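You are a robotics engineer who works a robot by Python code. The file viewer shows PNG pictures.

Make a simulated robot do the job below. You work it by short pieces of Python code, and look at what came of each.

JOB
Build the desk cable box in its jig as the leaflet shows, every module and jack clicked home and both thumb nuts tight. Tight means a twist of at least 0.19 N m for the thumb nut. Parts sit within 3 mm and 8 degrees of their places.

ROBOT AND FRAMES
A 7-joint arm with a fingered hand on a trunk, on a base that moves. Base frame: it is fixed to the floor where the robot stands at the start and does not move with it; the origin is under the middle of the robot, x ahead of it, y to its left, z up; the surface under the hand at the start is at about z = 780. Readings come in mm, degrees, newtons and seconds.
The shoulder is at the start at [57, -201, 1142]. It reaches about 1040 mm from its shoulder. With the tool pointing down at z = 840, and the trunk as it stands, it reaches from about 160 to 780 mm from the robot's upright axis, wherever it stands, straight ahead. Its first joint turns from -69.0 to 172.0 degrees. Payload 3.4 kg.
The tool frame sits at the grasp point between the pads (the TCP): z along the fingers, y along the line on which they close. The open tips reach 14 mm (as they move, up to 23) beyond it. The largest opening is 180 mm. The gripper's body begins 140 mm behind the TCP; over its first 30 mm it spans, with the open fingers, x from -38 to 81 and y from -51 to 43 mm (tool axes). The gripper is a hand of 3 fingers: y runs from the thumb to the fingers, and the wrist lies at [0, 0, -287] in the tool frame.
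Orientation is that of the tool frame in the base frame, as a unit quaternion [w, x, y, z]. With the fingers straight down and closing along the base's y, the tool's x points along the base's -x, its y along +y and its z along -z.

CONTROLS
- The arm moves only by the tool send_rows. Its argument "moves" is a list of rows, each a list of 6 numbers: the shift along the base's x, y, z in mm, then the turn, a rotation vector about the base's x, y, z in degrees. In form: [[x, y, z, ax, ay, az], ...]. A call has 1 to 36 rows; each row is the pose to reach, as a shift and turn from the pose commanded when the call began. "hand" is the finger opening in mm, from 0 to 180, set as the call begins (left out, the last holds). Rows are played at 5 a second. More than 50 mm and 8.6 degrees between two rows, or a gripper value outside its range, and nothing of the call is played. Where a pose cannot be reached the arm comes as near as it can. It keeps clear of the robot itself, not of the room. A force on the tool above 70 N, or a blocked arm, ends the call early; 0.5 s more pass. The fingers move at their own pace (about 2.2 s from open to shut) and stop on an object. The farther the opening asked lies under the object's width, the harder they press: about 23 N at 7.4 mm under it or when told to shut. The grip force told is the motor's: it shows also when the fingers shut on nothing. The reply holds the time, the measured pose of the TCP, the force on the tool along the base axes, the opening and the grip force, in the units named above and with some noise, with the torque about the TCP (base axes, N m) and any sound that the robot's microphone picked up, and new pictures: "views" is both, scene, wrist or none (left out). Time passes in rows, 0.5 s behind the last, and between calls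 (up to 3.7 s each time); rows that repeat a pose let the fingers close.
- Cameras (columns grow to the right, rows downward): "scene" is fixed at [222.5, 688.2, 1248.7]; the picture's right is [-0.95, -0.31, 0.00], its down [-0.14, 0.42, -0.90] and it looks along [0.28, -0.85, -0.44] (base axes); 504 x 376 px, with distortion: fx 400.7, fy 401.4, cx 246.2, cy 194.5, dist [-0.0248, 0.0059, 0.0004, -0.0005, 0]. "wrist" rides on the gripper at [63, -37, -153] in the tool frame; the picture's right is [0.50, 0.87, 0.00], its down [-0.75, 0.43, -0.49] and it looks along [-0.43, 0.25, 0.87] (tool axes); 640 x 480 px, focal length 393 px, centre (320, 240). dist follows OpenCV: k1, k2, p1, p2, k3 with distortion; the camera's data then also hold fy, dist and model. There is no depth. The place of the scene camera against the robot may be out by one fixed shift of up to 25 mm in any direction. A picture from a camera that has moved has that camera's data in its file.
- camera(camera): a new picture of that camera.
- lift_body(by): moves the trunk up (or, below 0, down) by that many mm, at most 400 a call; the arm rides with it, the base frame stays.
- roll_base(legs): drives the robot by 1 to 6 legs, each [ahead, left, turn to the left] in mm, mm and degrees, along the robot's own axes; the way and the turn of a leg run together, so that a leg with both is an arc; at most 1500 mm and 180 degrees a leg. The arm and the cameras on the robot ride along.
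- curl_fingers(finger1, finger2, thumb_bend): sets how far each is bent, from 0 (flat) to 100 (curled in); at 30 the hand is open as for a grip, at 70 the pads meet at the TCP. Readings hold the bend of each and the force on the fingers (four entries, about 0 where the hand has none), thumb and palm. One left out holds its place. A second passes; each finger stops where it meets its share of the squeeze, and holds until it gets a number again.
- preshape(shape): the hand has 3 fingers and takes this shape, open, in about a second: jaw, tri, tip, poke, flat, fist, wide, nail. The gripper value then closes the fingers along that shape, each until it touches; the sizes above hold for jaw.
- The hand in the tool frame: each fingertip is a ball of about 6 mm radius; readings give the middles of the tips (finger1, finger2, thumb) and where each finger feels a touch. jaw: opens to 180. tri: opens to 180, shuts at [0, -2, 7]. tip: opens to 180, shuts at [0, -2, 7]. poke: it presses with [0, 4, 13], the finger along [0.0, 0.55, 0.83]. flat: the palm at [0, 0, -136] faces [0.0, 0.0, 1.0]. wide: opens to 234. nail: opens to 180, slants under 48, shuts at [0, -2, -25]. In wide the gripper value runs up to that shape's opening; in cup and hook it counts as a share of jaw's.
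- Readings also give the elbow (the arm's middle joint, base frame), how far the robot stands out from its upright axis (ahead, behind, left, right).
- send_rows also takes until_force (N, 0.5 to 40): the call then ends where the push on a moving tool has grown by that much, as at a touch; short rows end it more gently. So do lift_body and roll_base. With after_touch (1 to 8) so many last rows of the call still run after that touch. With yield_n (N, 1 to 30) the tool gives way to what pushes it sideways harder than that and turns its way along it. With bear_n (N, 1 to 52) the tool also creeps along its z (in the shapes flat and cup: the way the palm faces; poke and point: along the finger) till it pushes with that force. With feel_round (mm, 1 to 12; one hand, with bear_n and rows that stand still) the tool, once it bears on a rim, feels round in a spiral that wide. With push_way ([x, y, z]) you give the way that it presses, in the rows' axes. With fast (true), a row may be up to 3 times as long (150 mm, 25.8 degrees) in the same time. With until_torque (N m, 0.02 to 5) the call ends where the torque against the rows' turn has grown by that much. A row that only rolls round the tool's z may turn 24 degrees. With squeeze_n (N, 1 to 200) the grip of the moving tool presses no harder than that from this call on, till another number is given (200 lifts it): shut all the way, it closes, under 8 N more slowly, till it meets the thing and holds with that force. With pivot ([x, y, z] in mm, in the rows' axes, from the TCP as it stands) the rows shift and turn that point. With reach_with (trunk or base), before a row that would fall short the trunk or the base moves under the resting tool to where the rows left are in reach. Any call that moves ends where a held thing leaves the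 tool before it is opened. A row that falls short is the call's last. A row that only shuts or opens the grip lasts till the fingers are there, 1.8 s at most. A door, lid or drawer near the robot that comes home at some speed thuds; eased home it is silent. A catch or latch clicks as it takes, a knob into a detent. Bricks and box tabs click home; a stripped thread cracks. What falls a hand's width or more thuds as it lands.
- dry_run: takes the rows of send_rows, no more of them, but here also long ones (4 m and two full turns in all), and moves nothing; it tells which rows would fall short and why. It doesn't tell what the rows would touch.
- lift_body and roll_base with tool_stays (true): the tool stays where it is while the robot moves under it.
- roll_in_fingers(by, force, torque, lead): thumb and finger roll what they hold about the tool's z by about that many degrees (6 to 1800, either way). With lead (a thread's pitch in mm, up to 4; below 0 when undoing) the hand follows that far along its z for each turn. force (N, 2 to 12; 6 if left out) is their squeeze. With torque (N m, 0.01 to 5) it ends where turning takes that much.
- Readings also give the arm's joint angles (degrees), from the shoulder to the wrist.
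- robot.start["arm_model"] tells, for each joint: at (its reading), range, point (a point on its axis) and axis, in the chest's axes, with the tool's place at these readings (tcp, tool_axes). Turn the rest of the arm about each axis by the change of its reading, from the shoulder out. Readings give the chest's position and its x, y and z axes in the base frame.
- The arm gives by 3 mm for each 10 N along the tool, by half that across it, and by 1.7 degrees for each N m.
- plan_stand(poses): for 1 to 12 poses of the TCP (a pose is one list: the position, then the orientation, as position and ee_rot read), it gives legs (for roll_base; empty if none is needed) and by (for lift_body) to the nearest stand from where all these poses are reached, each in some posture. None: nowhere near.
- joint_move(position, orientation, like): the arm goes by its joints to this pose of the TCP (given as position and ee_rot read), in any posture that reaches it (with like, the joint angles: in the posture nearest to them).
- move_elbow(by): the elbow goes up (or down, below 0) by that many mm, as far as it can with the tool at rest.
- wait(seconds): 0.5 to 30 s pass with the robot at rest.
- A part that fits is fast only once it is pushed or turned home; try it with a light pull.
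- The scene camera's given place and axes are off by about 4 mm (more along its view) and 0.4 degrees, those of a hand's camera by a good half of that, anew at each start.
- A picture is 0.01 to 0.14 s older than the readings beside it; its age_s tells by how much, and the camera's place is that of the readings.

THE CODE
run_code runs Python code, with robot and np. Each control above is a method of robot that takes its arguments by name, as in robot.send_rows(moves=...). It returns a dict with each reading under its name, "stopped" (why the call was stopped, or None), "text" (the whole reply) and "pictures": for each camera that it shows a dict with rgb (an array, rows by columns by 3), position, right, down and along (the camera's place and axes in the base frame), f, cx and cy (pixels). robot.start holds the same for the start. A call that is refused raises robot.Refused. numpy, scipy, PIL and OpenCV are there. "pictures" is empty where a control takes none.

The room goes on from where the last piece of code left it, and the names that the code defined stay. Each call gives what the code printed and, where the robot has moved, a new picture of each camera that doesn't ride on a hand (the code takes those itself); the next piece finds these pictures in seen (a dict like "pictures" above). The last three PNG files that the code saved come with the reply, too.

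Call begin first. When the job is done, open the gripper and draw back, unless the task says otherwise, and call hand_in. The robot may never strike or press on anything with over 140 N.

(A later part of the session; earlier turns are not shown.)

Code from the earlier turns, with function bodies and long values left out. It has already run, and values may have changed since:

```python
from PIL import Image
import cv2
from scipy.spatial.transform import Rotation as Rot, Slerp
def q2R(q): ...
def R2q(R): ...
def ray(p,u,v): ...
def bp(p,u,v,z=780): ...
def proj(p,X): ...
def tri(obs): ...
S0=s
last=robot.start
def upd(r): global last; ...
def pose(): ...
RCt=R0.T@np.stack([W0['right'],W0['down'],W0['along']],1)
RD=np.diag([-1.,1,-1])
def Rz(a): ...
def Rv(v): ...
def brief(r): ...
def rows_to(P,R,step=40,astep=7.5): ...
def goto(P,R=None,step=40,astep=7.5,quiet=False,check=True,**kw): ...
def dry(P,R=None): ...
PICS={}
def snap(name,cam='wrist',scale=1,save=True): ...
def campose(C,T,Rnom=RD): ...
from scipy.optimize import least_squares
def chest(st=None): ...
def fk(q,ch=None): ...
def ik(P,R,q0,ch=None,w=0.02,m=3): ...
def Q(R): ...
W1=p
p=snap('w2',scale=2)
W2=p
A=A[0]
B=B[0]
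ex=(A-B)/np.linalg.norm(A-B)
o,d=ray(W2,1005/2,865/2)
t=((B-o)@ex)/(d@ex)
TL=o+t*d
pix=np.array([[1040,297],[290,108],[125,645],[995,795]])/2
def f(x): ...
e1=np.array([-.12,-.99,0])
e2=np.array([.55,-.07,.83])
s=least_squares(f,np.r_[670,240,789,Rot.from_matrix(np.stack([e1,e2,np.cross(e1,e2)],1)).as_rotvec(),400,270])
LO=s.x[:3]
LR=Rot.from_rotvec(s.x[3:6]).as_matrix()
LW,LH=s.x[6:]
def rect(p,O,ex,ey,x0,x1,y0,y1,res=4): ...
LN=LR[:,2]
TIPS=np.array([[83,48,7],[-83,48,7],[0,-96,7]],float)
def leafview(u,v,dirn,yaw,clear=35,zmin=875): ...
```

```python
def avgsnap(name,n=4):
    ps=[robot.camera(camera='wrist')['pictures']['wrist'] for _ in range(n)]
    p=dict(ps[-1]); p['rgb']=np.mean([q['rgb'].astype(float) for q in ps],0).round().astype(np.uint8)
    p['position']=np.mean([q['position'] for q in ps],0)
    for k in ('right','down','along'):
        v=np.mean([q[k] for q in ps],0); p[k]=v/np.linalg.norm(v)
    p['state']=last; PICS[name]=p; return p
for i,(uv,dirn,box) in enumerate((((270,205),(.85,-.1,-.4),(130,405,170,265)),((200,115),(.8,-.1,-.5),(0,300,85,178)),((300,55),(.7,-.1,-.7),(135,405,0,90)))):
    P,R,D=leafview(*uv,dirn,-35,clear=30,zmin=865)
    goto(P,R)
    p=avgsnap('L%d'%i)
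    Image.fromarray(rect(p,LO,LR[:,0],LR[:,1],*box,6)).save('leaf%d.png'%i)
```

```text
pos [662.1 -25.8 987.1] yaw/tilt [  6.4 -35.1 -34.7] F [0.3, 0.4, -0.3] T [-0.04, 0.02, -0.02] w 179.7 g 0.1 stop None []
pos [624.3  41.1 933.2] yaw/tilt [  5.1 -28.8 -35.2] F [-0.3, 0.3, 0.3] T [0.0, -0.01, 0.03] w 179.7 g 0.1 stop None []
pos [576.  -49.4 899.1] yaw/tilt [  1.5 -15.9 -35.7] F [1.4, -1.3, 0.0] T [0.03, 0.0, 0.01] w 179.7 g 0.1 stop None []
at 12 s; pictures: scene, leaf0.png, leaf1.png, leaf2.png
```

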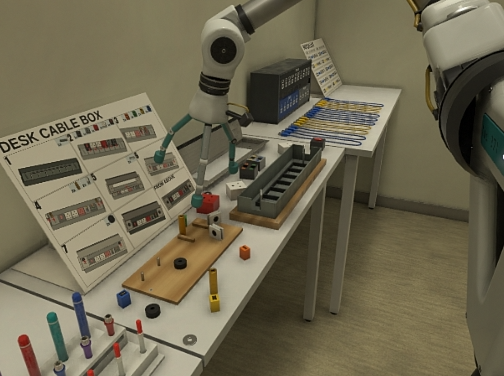

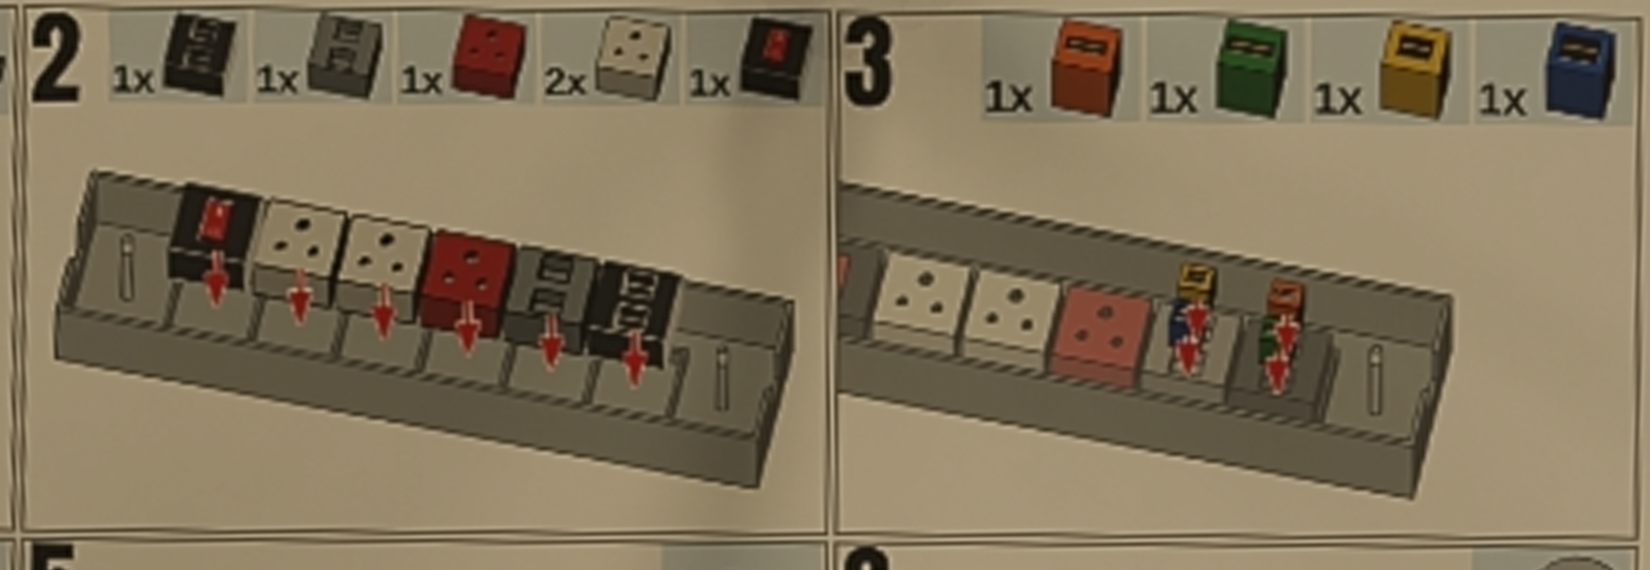

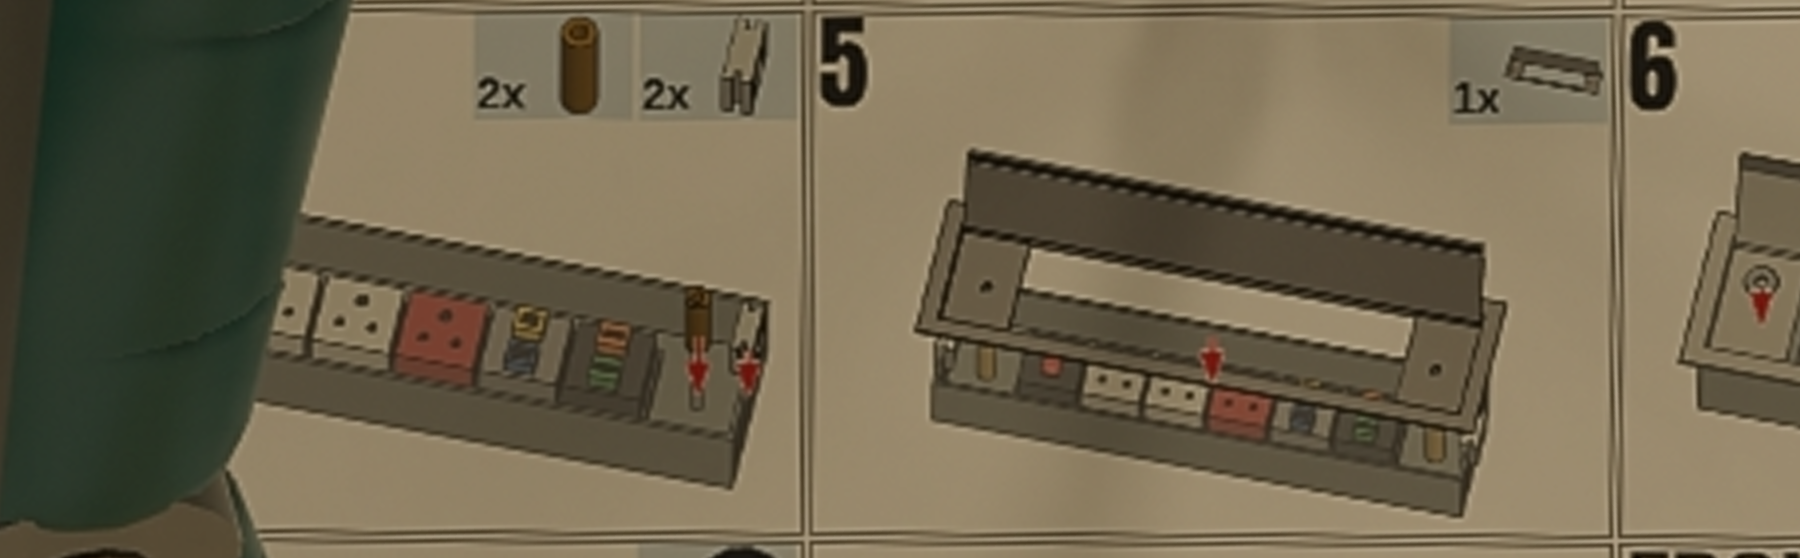

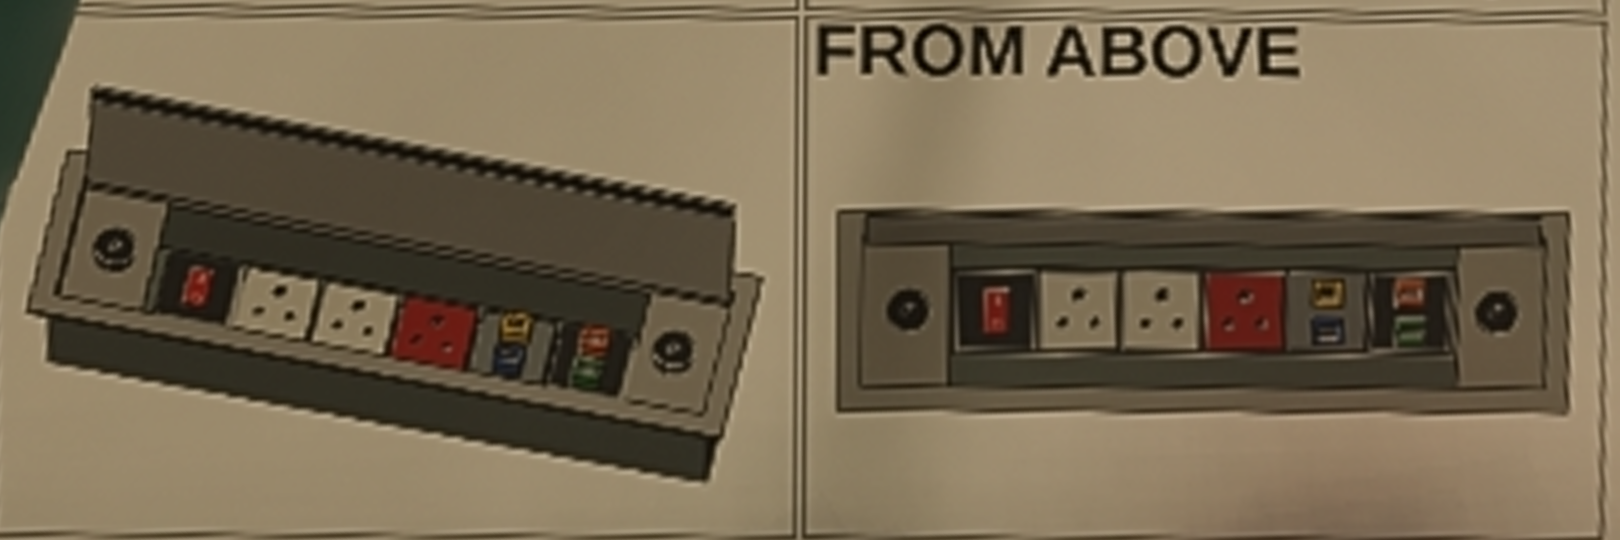

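```python
def enh(a,g=0.7):
    a=a.astype(float); a=(a/ max(1,np.percentile(a,99.5))).clip(0,1)**g; return (a*255).astype(np.uint8)
Image.fromarray(enh(rect(PICS['L2'],LO,LR[:,0],LR[:,1],285,385,25,52,16))).save('a.png')
Image.fromarray(enh(rect(PICS['L0'],LO,LR[:,0],LR[:,1],145,268,195,265,12))).save('b.png')
Image.fromarray(enh(rect(PICS['L0'],LO,LR[:,0],LR[:,1],285,405,190,265,12))).save('c.png')
r=goto([500,0,1000],Rz(-10)@RD)
```

```text
pos [ 499.1   -0.3 1000.5] yaw/tilt [  0.1  -0.1 -10.2] F [-0.5, 0.3, 0.6] T [-0.02, 0.01, -0.03] w 179.7 g 0.0 stop None []
at 14 s; pictures: scene, a.png, b.png, c.png
```

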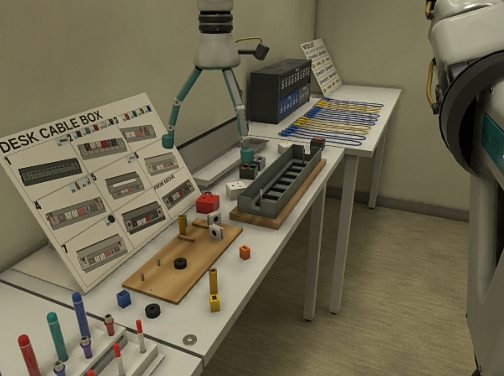

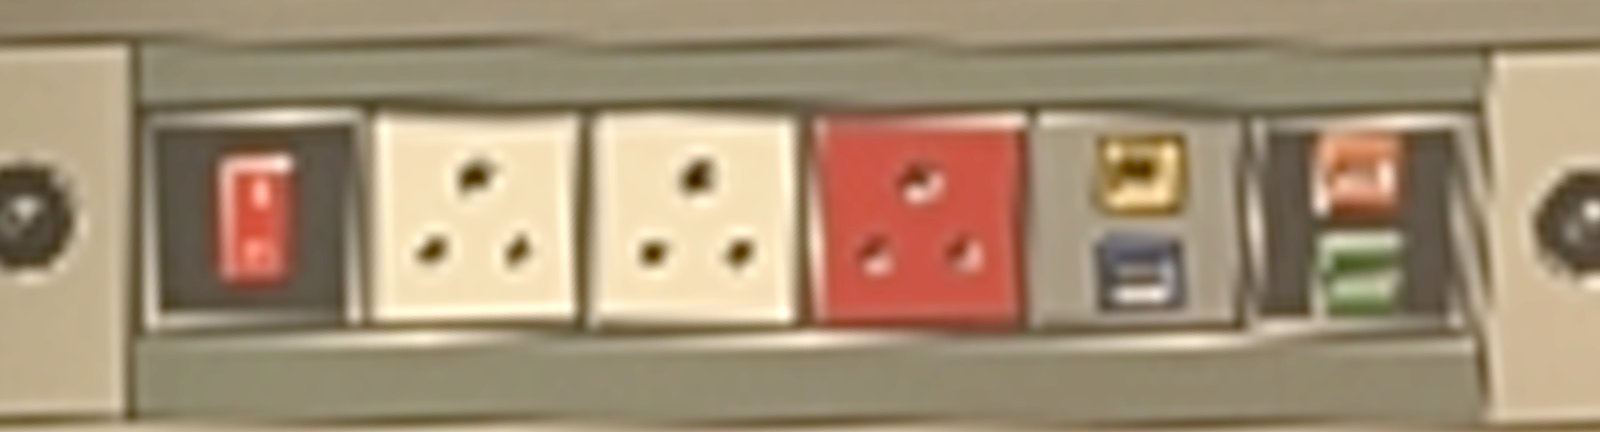

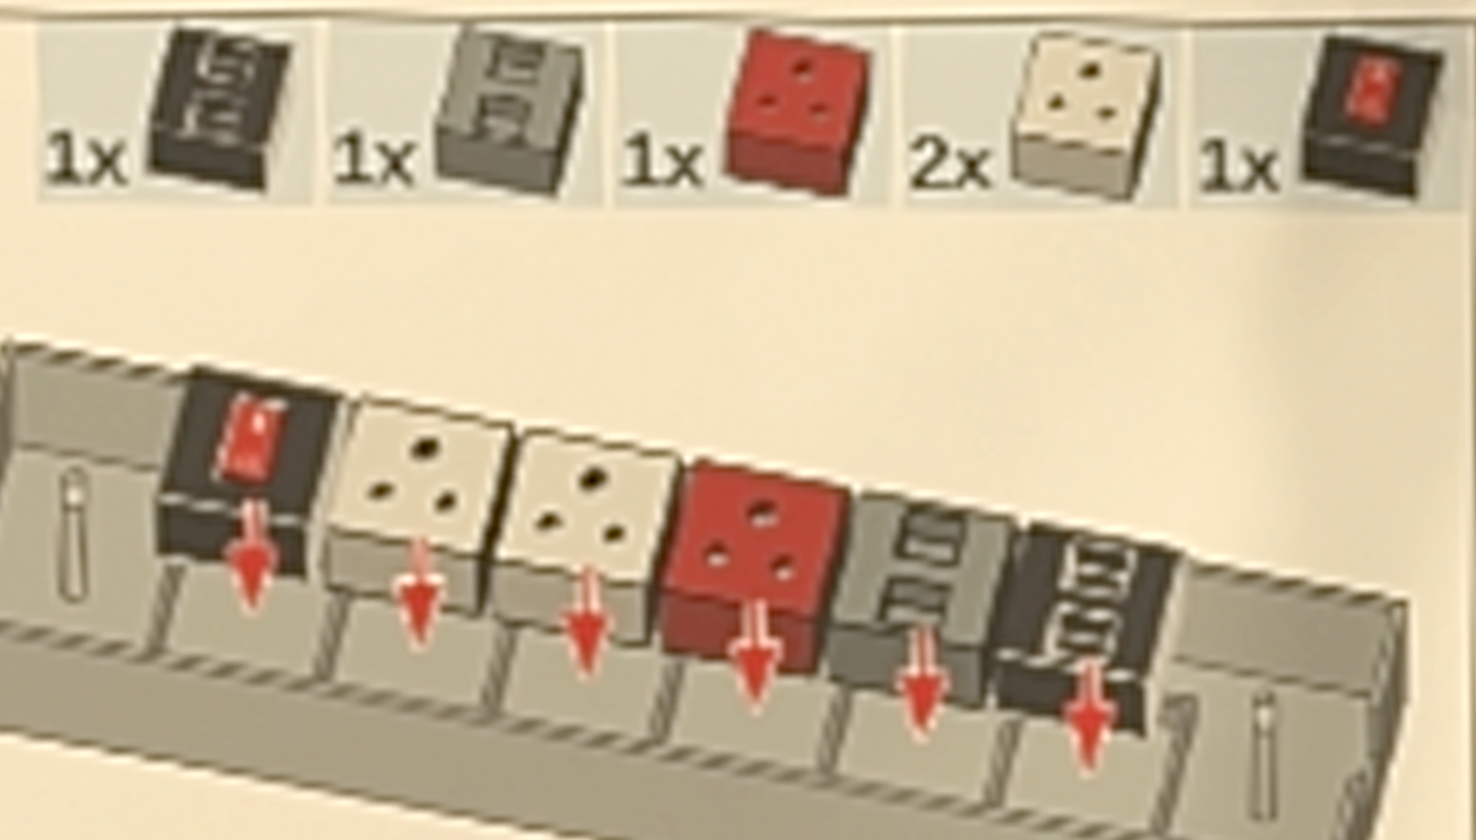

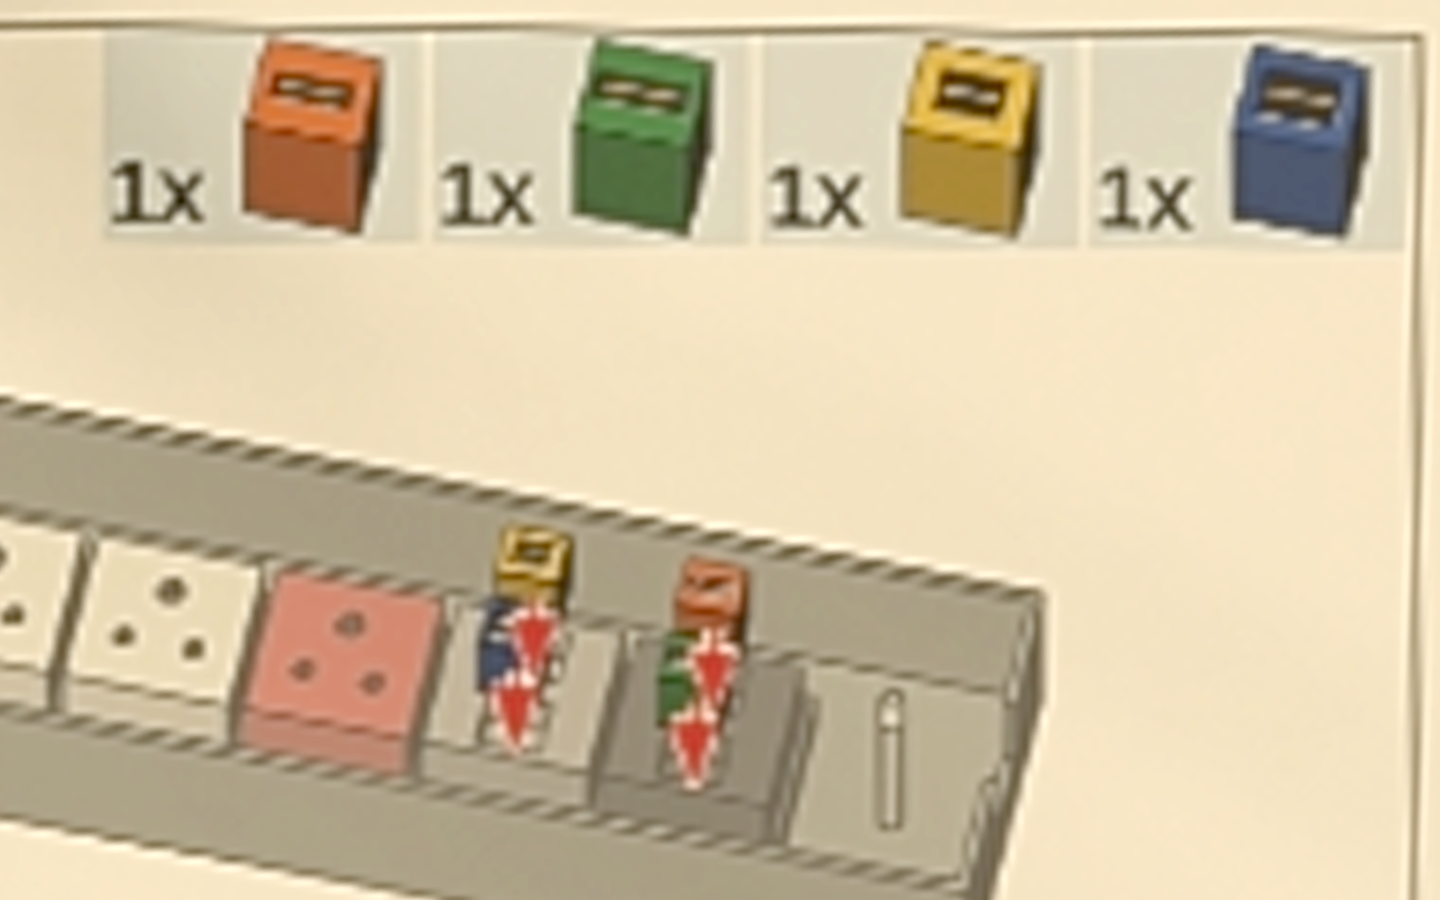

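```python
def look(name,T,dist=270,yaw=0,tilt=12,scale=2,n=3,save=True):
    Rn=Rz(yaw)@RD
    a0=Rn@RCt[:,2]; h=a0[:2]/np.linalg.norm(a0[:2])
    a=np.r_[h*np.sin(np.radians(tilt)),-np.cos(np.radians(tilt))]
    P,R=campose(np.array(T,float)-a*dist,T,Rn)
    d=robot.dry_run(moves=rows_to(P,R))
    if 'every row is in reach' not in d['text']:
        print(name,d['text']); return None
    goto(P,R,quiet=True)
    p=avgsnap(name,n)
    tp=P+TIPS@R.T
    print(name,'tcp',pose()[0],'tipmin',tp[:,2].min().round())
    if save: Image.fromarray(p['rgb']).resize((640*scale,480*scale),Image.LANCZOS).save(name+'.png')
    return p
p=look('A1',[520,200,780],dist=320,yaw=-10)
p=look('A2',[520,20,780],dist=320,yaw=-10)
p=look('A3',[530,-140,780],dist=320,yaw=-10)
```

```text
A1 tcp [477.4 189.4 922.9] tipmin 888.0
A2 tcp [479.4   3.4 924.5] tipmin 888.0
A3 tcp [ 489.3 -155.2  923. ] tipmin 888.0
at 19 s; pictures: scene, A1.png, A2.png, A3.png
```

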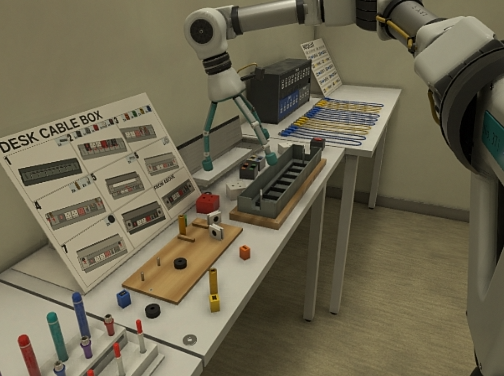

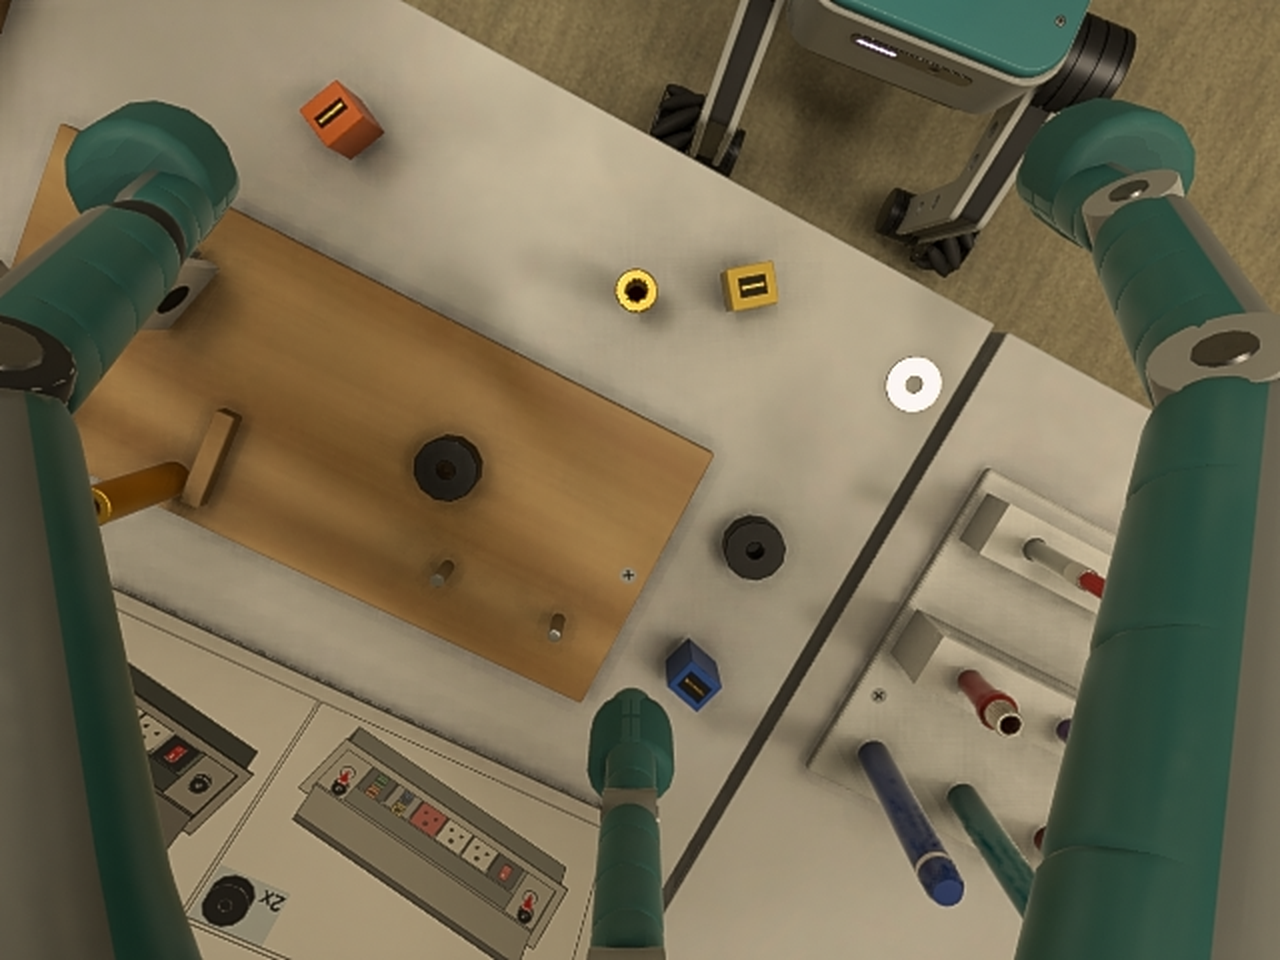

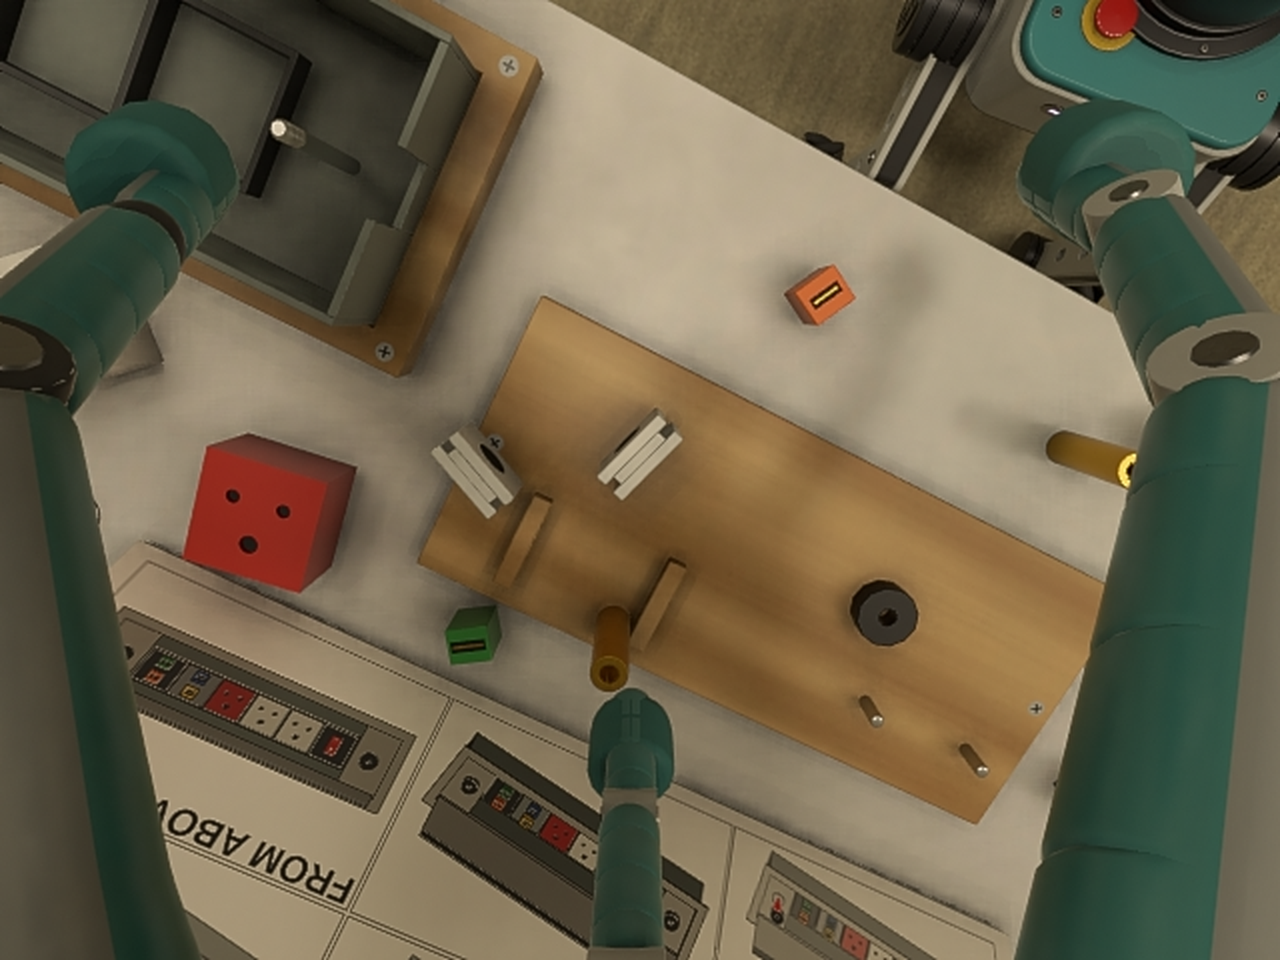

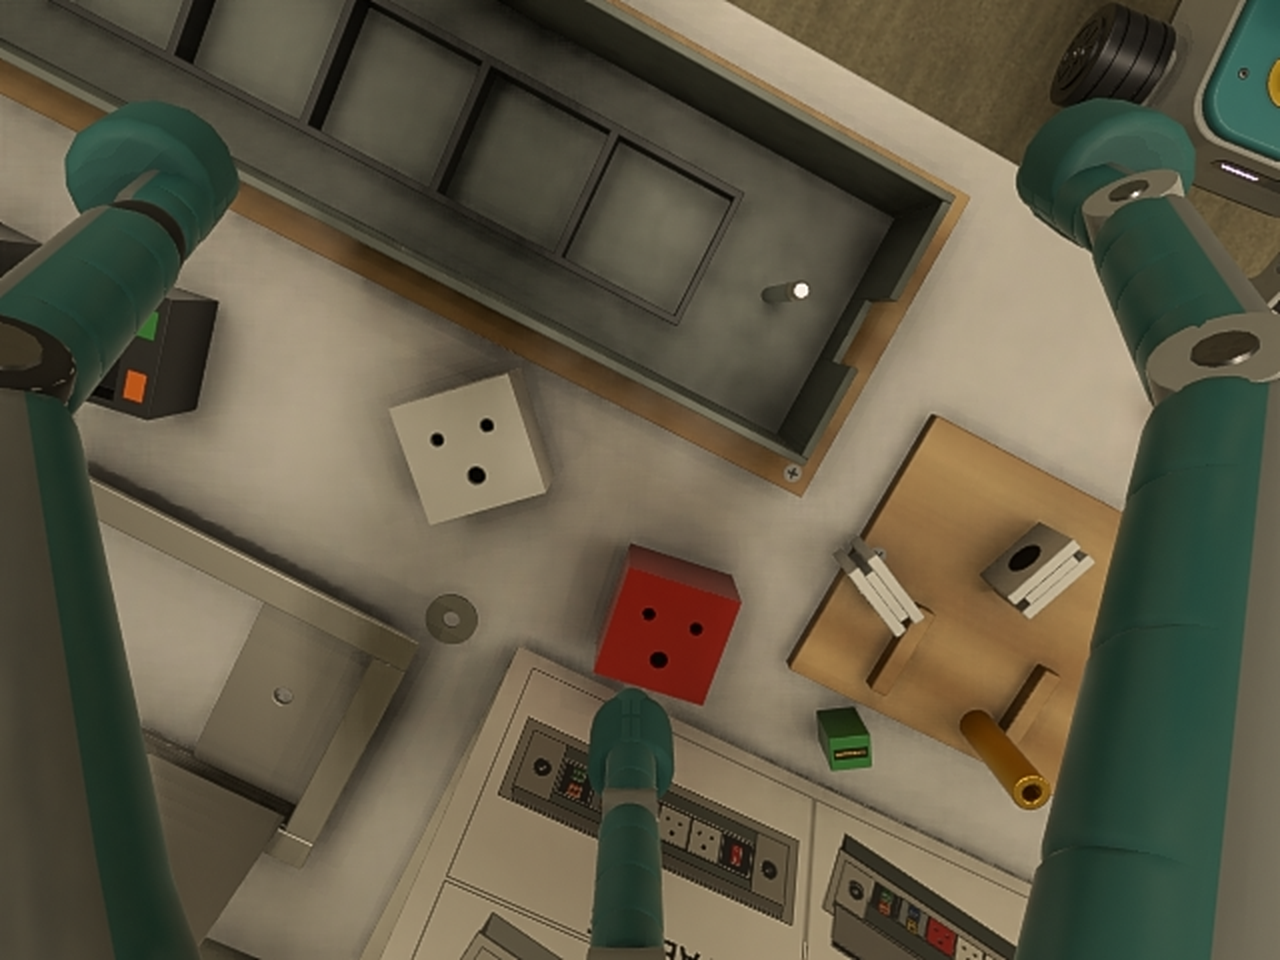

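```python
goto([450,-150,1000],Rz(-10)@RD)
r=upd(robot.roll_base(legs=[[-10,-230,0]])); brief(r); print(r['robot x, y, heading'],r['joint angles'])
p=look('B1',[500,-320,780],dist=345,yaw=-10)
p=look('B2',[470,-470,780],dist=345,yaw=-10)
p=look('B3',[450,-590,780],dist=345,yaw=-10)
```

```text
pos [ 451.6 -148.7 1001.4] yaw/tilt [ -0.3  -0.3 -10.1] F [0.0, -0.2, -0.6] T [-0.02, -0.05, 0.01] w 179.7 g 0.1 stop None []
pos [ 445.9 -393.7  994.7] yaw/tilt [  0.6  -0.1 -10. ] F [-0.3, -0.2, -1.0] T [0.03, -0.02, 0.0] w 179.7 g 0.0 stop None []
[9.2, 90.7, 0.5] [-15.1, 95.7, 39.3, 98.4, -82.4, 105.8, 112.9]
B1 tcp [ 452.1 -328.   951.2] tipmin 912.0
B2 tcp [ 427.3 -488.8  948.3] tipmin 912.0
B3 tcp [ 403.6 -605.7  948.9] tipmin 912.0
at 27 s; pictures: scene, B1.png, B2.png, B3.png
```

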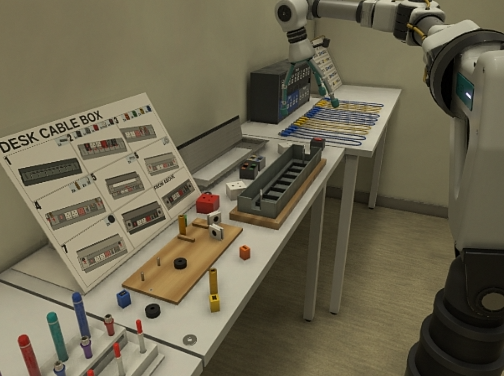

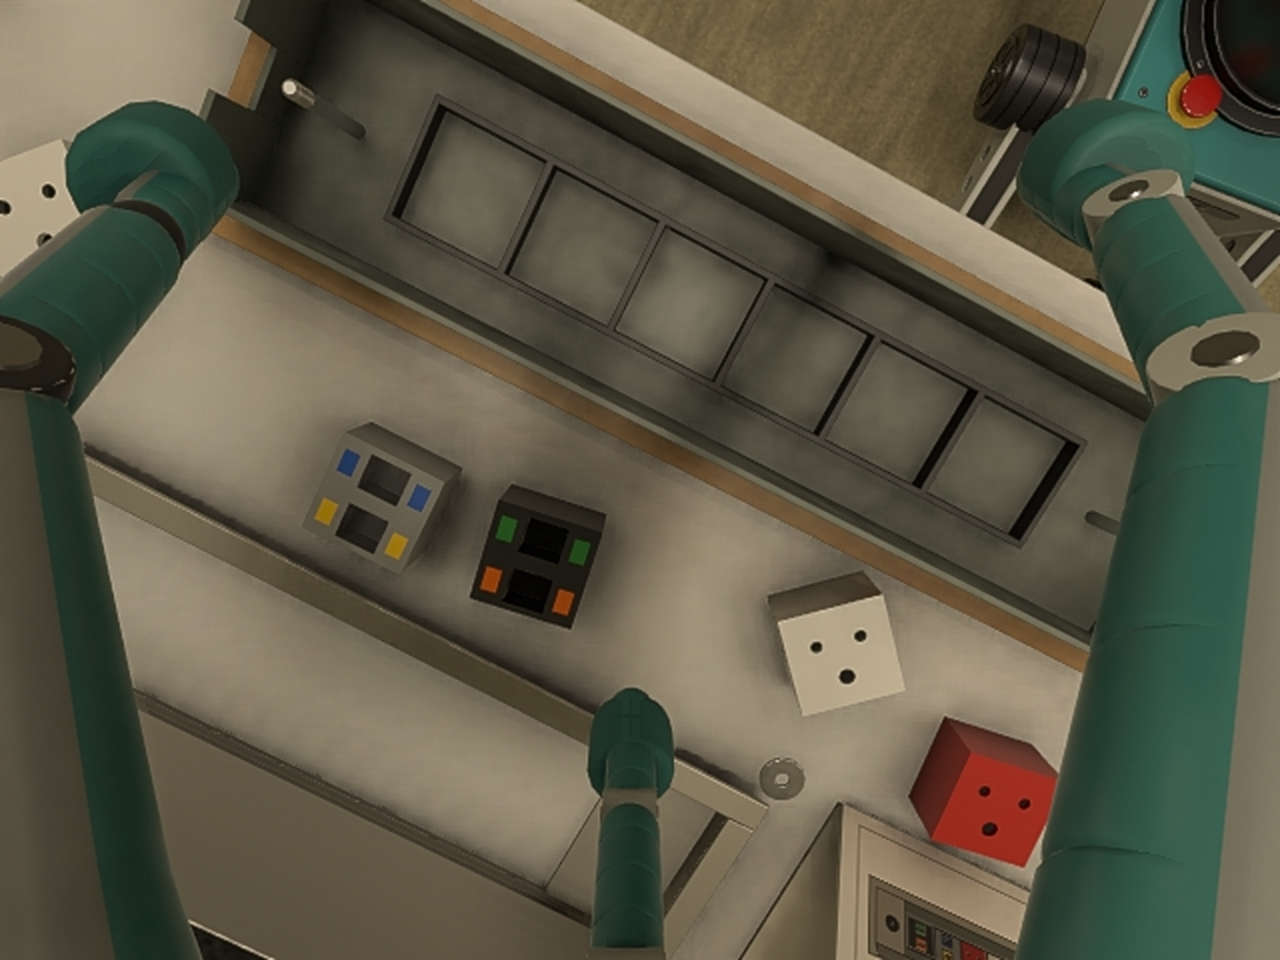

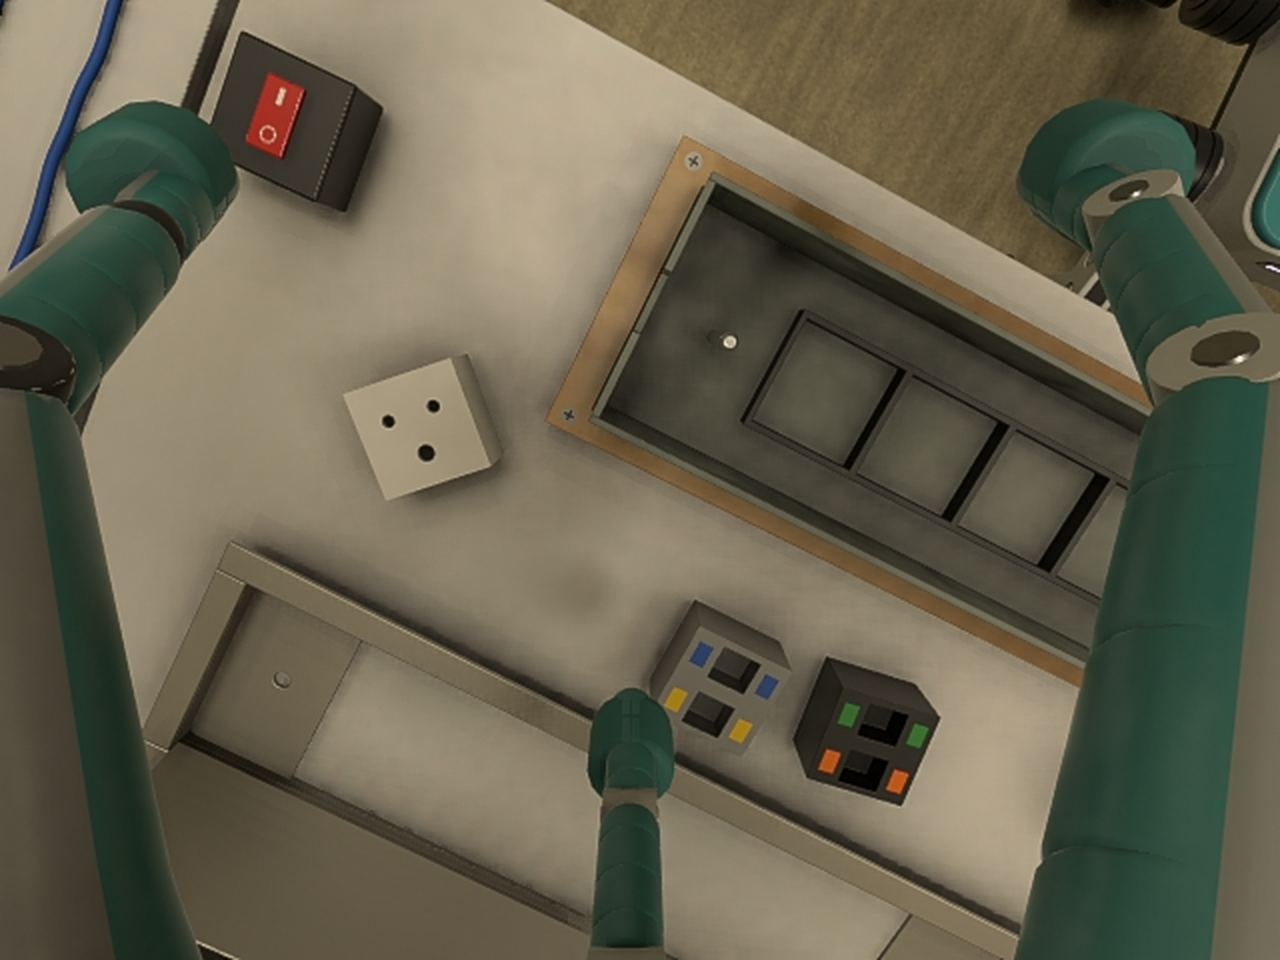

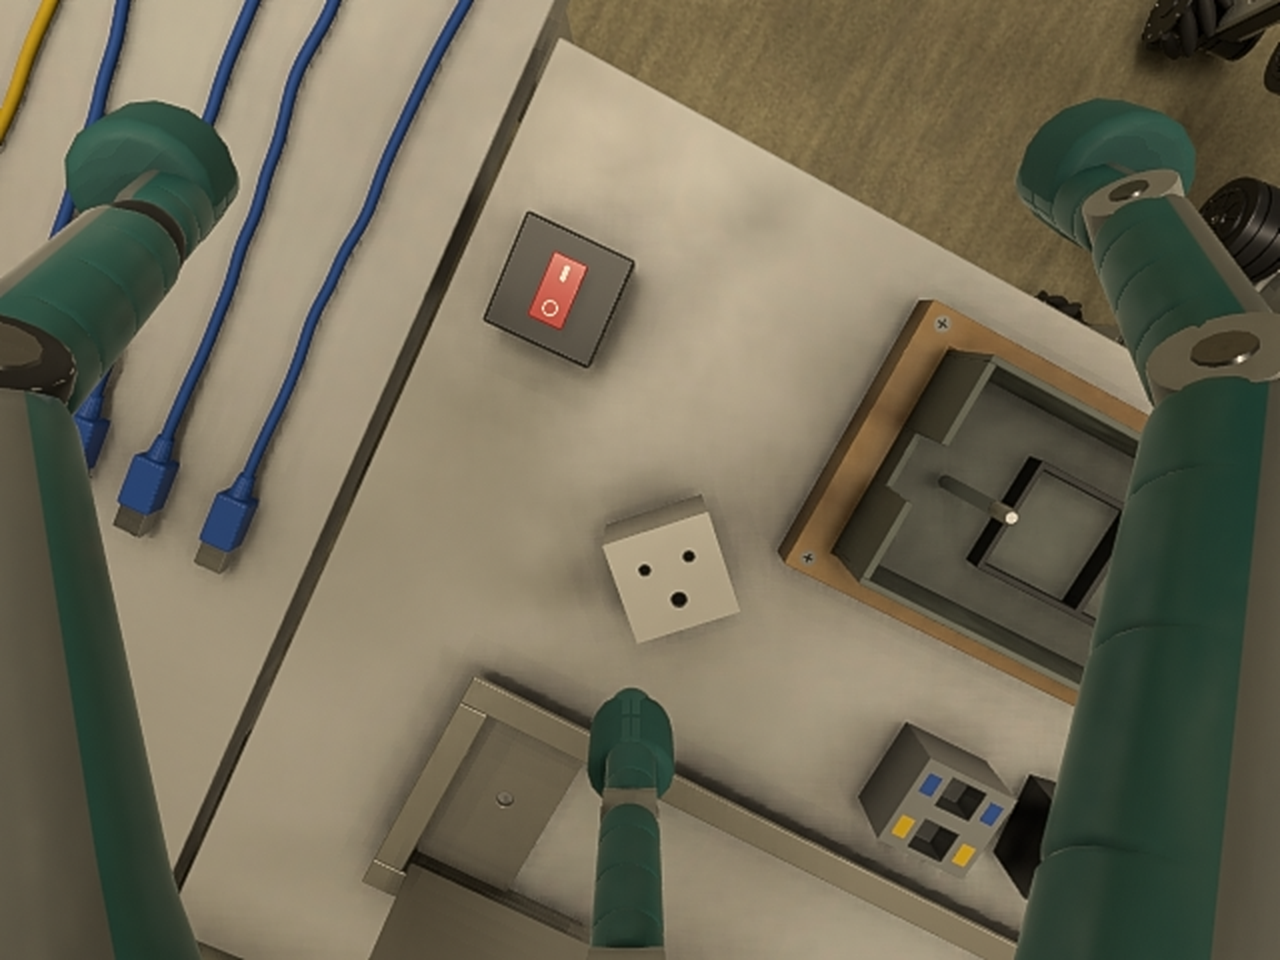

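```python
ps=[robot.camera(camera='wrist')['pictures']['wrist'] for _ in range(4)]
for q in ps: print(q['position'],q['along'].tolist())
for i in range(3):
    r=robot.wait(seconds=0.5); print(r['position'],r['ee_rot'],r['joint angles'])
goto([430,-500,1000],Rz(30)@RD,quiet=True)
p=look('C1',[470,-480,800],dist=330,yaw=60,tilt=20,save=False)
p=look('C2',[470,-480,800],dist=330,yaw=150,tilt=20)
p=look('C3',[470,-450,800],dist=330,yaw=230,tilt=25,save=False)
p=look('C4',[470,-280,800],dist=330,yaw=230,tilt=25,save=False)
p=look('C5',[480,-250,800],dist=330,yaw=150,tilt=20)
p=look('C6',[480,-200,800],dist=330,yaw=60,tilt=25)
print(last['joint angles'])
```

```text
[ 381.3 -615.1 1117.1] [0.194, 0.0721, -0.9784]
[ 381.3 -615.1 1117.1] [0.194, 0.0721, -0.9784]
[ 381.3 -615.1 1117.1] [0.194, 0.0721, -0.9784]
[ 381.3 -615.1 1117.1] [0.194, 0.0721, -0.9784]
[403.8, -605.6, 948.8] [-0.139, 0.086, 0.984, -0.064] [-20.4, 100.7, 28.8, 65.0, -93.7, 108.1, 78.5]
[403.8, -605.7, 948.8] [-0.139, 0.086, 0.984, -0.064] [-20.5, 100.7, 28.8, 65.0, -93.7, 108.0, 78.5]
[403.8, -605.8, 948.7] [-0.139, 0.087, 0.984, -0.064] [-20.5, 100.7, 28.8, 65.0, -93.7, 108.0, 78.5]
C1 tcp [ 467.9 -547.2  944.3] tipmin 923.0
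C2 tcp [ 536.1 -479.5  944. ] tipmin 923.0
C3 tcp [ 483.2 -372.3  939.6] tipmin 925.0
C4 tcp [ 484.6 -203.6  940. ] tipmin 925.0
C5 tcp [ 545.2 -250.7  945.9] tipmin 923.0
C6 tcp [ 480.4 -279.1  939.2] tipmin 925.0
[-14.6, 124.4, 13.2, 107.7, -66.7, 72.2, 55.1]
at 45 s; pictures: scene, C2.png, C5.png, C6.png
```

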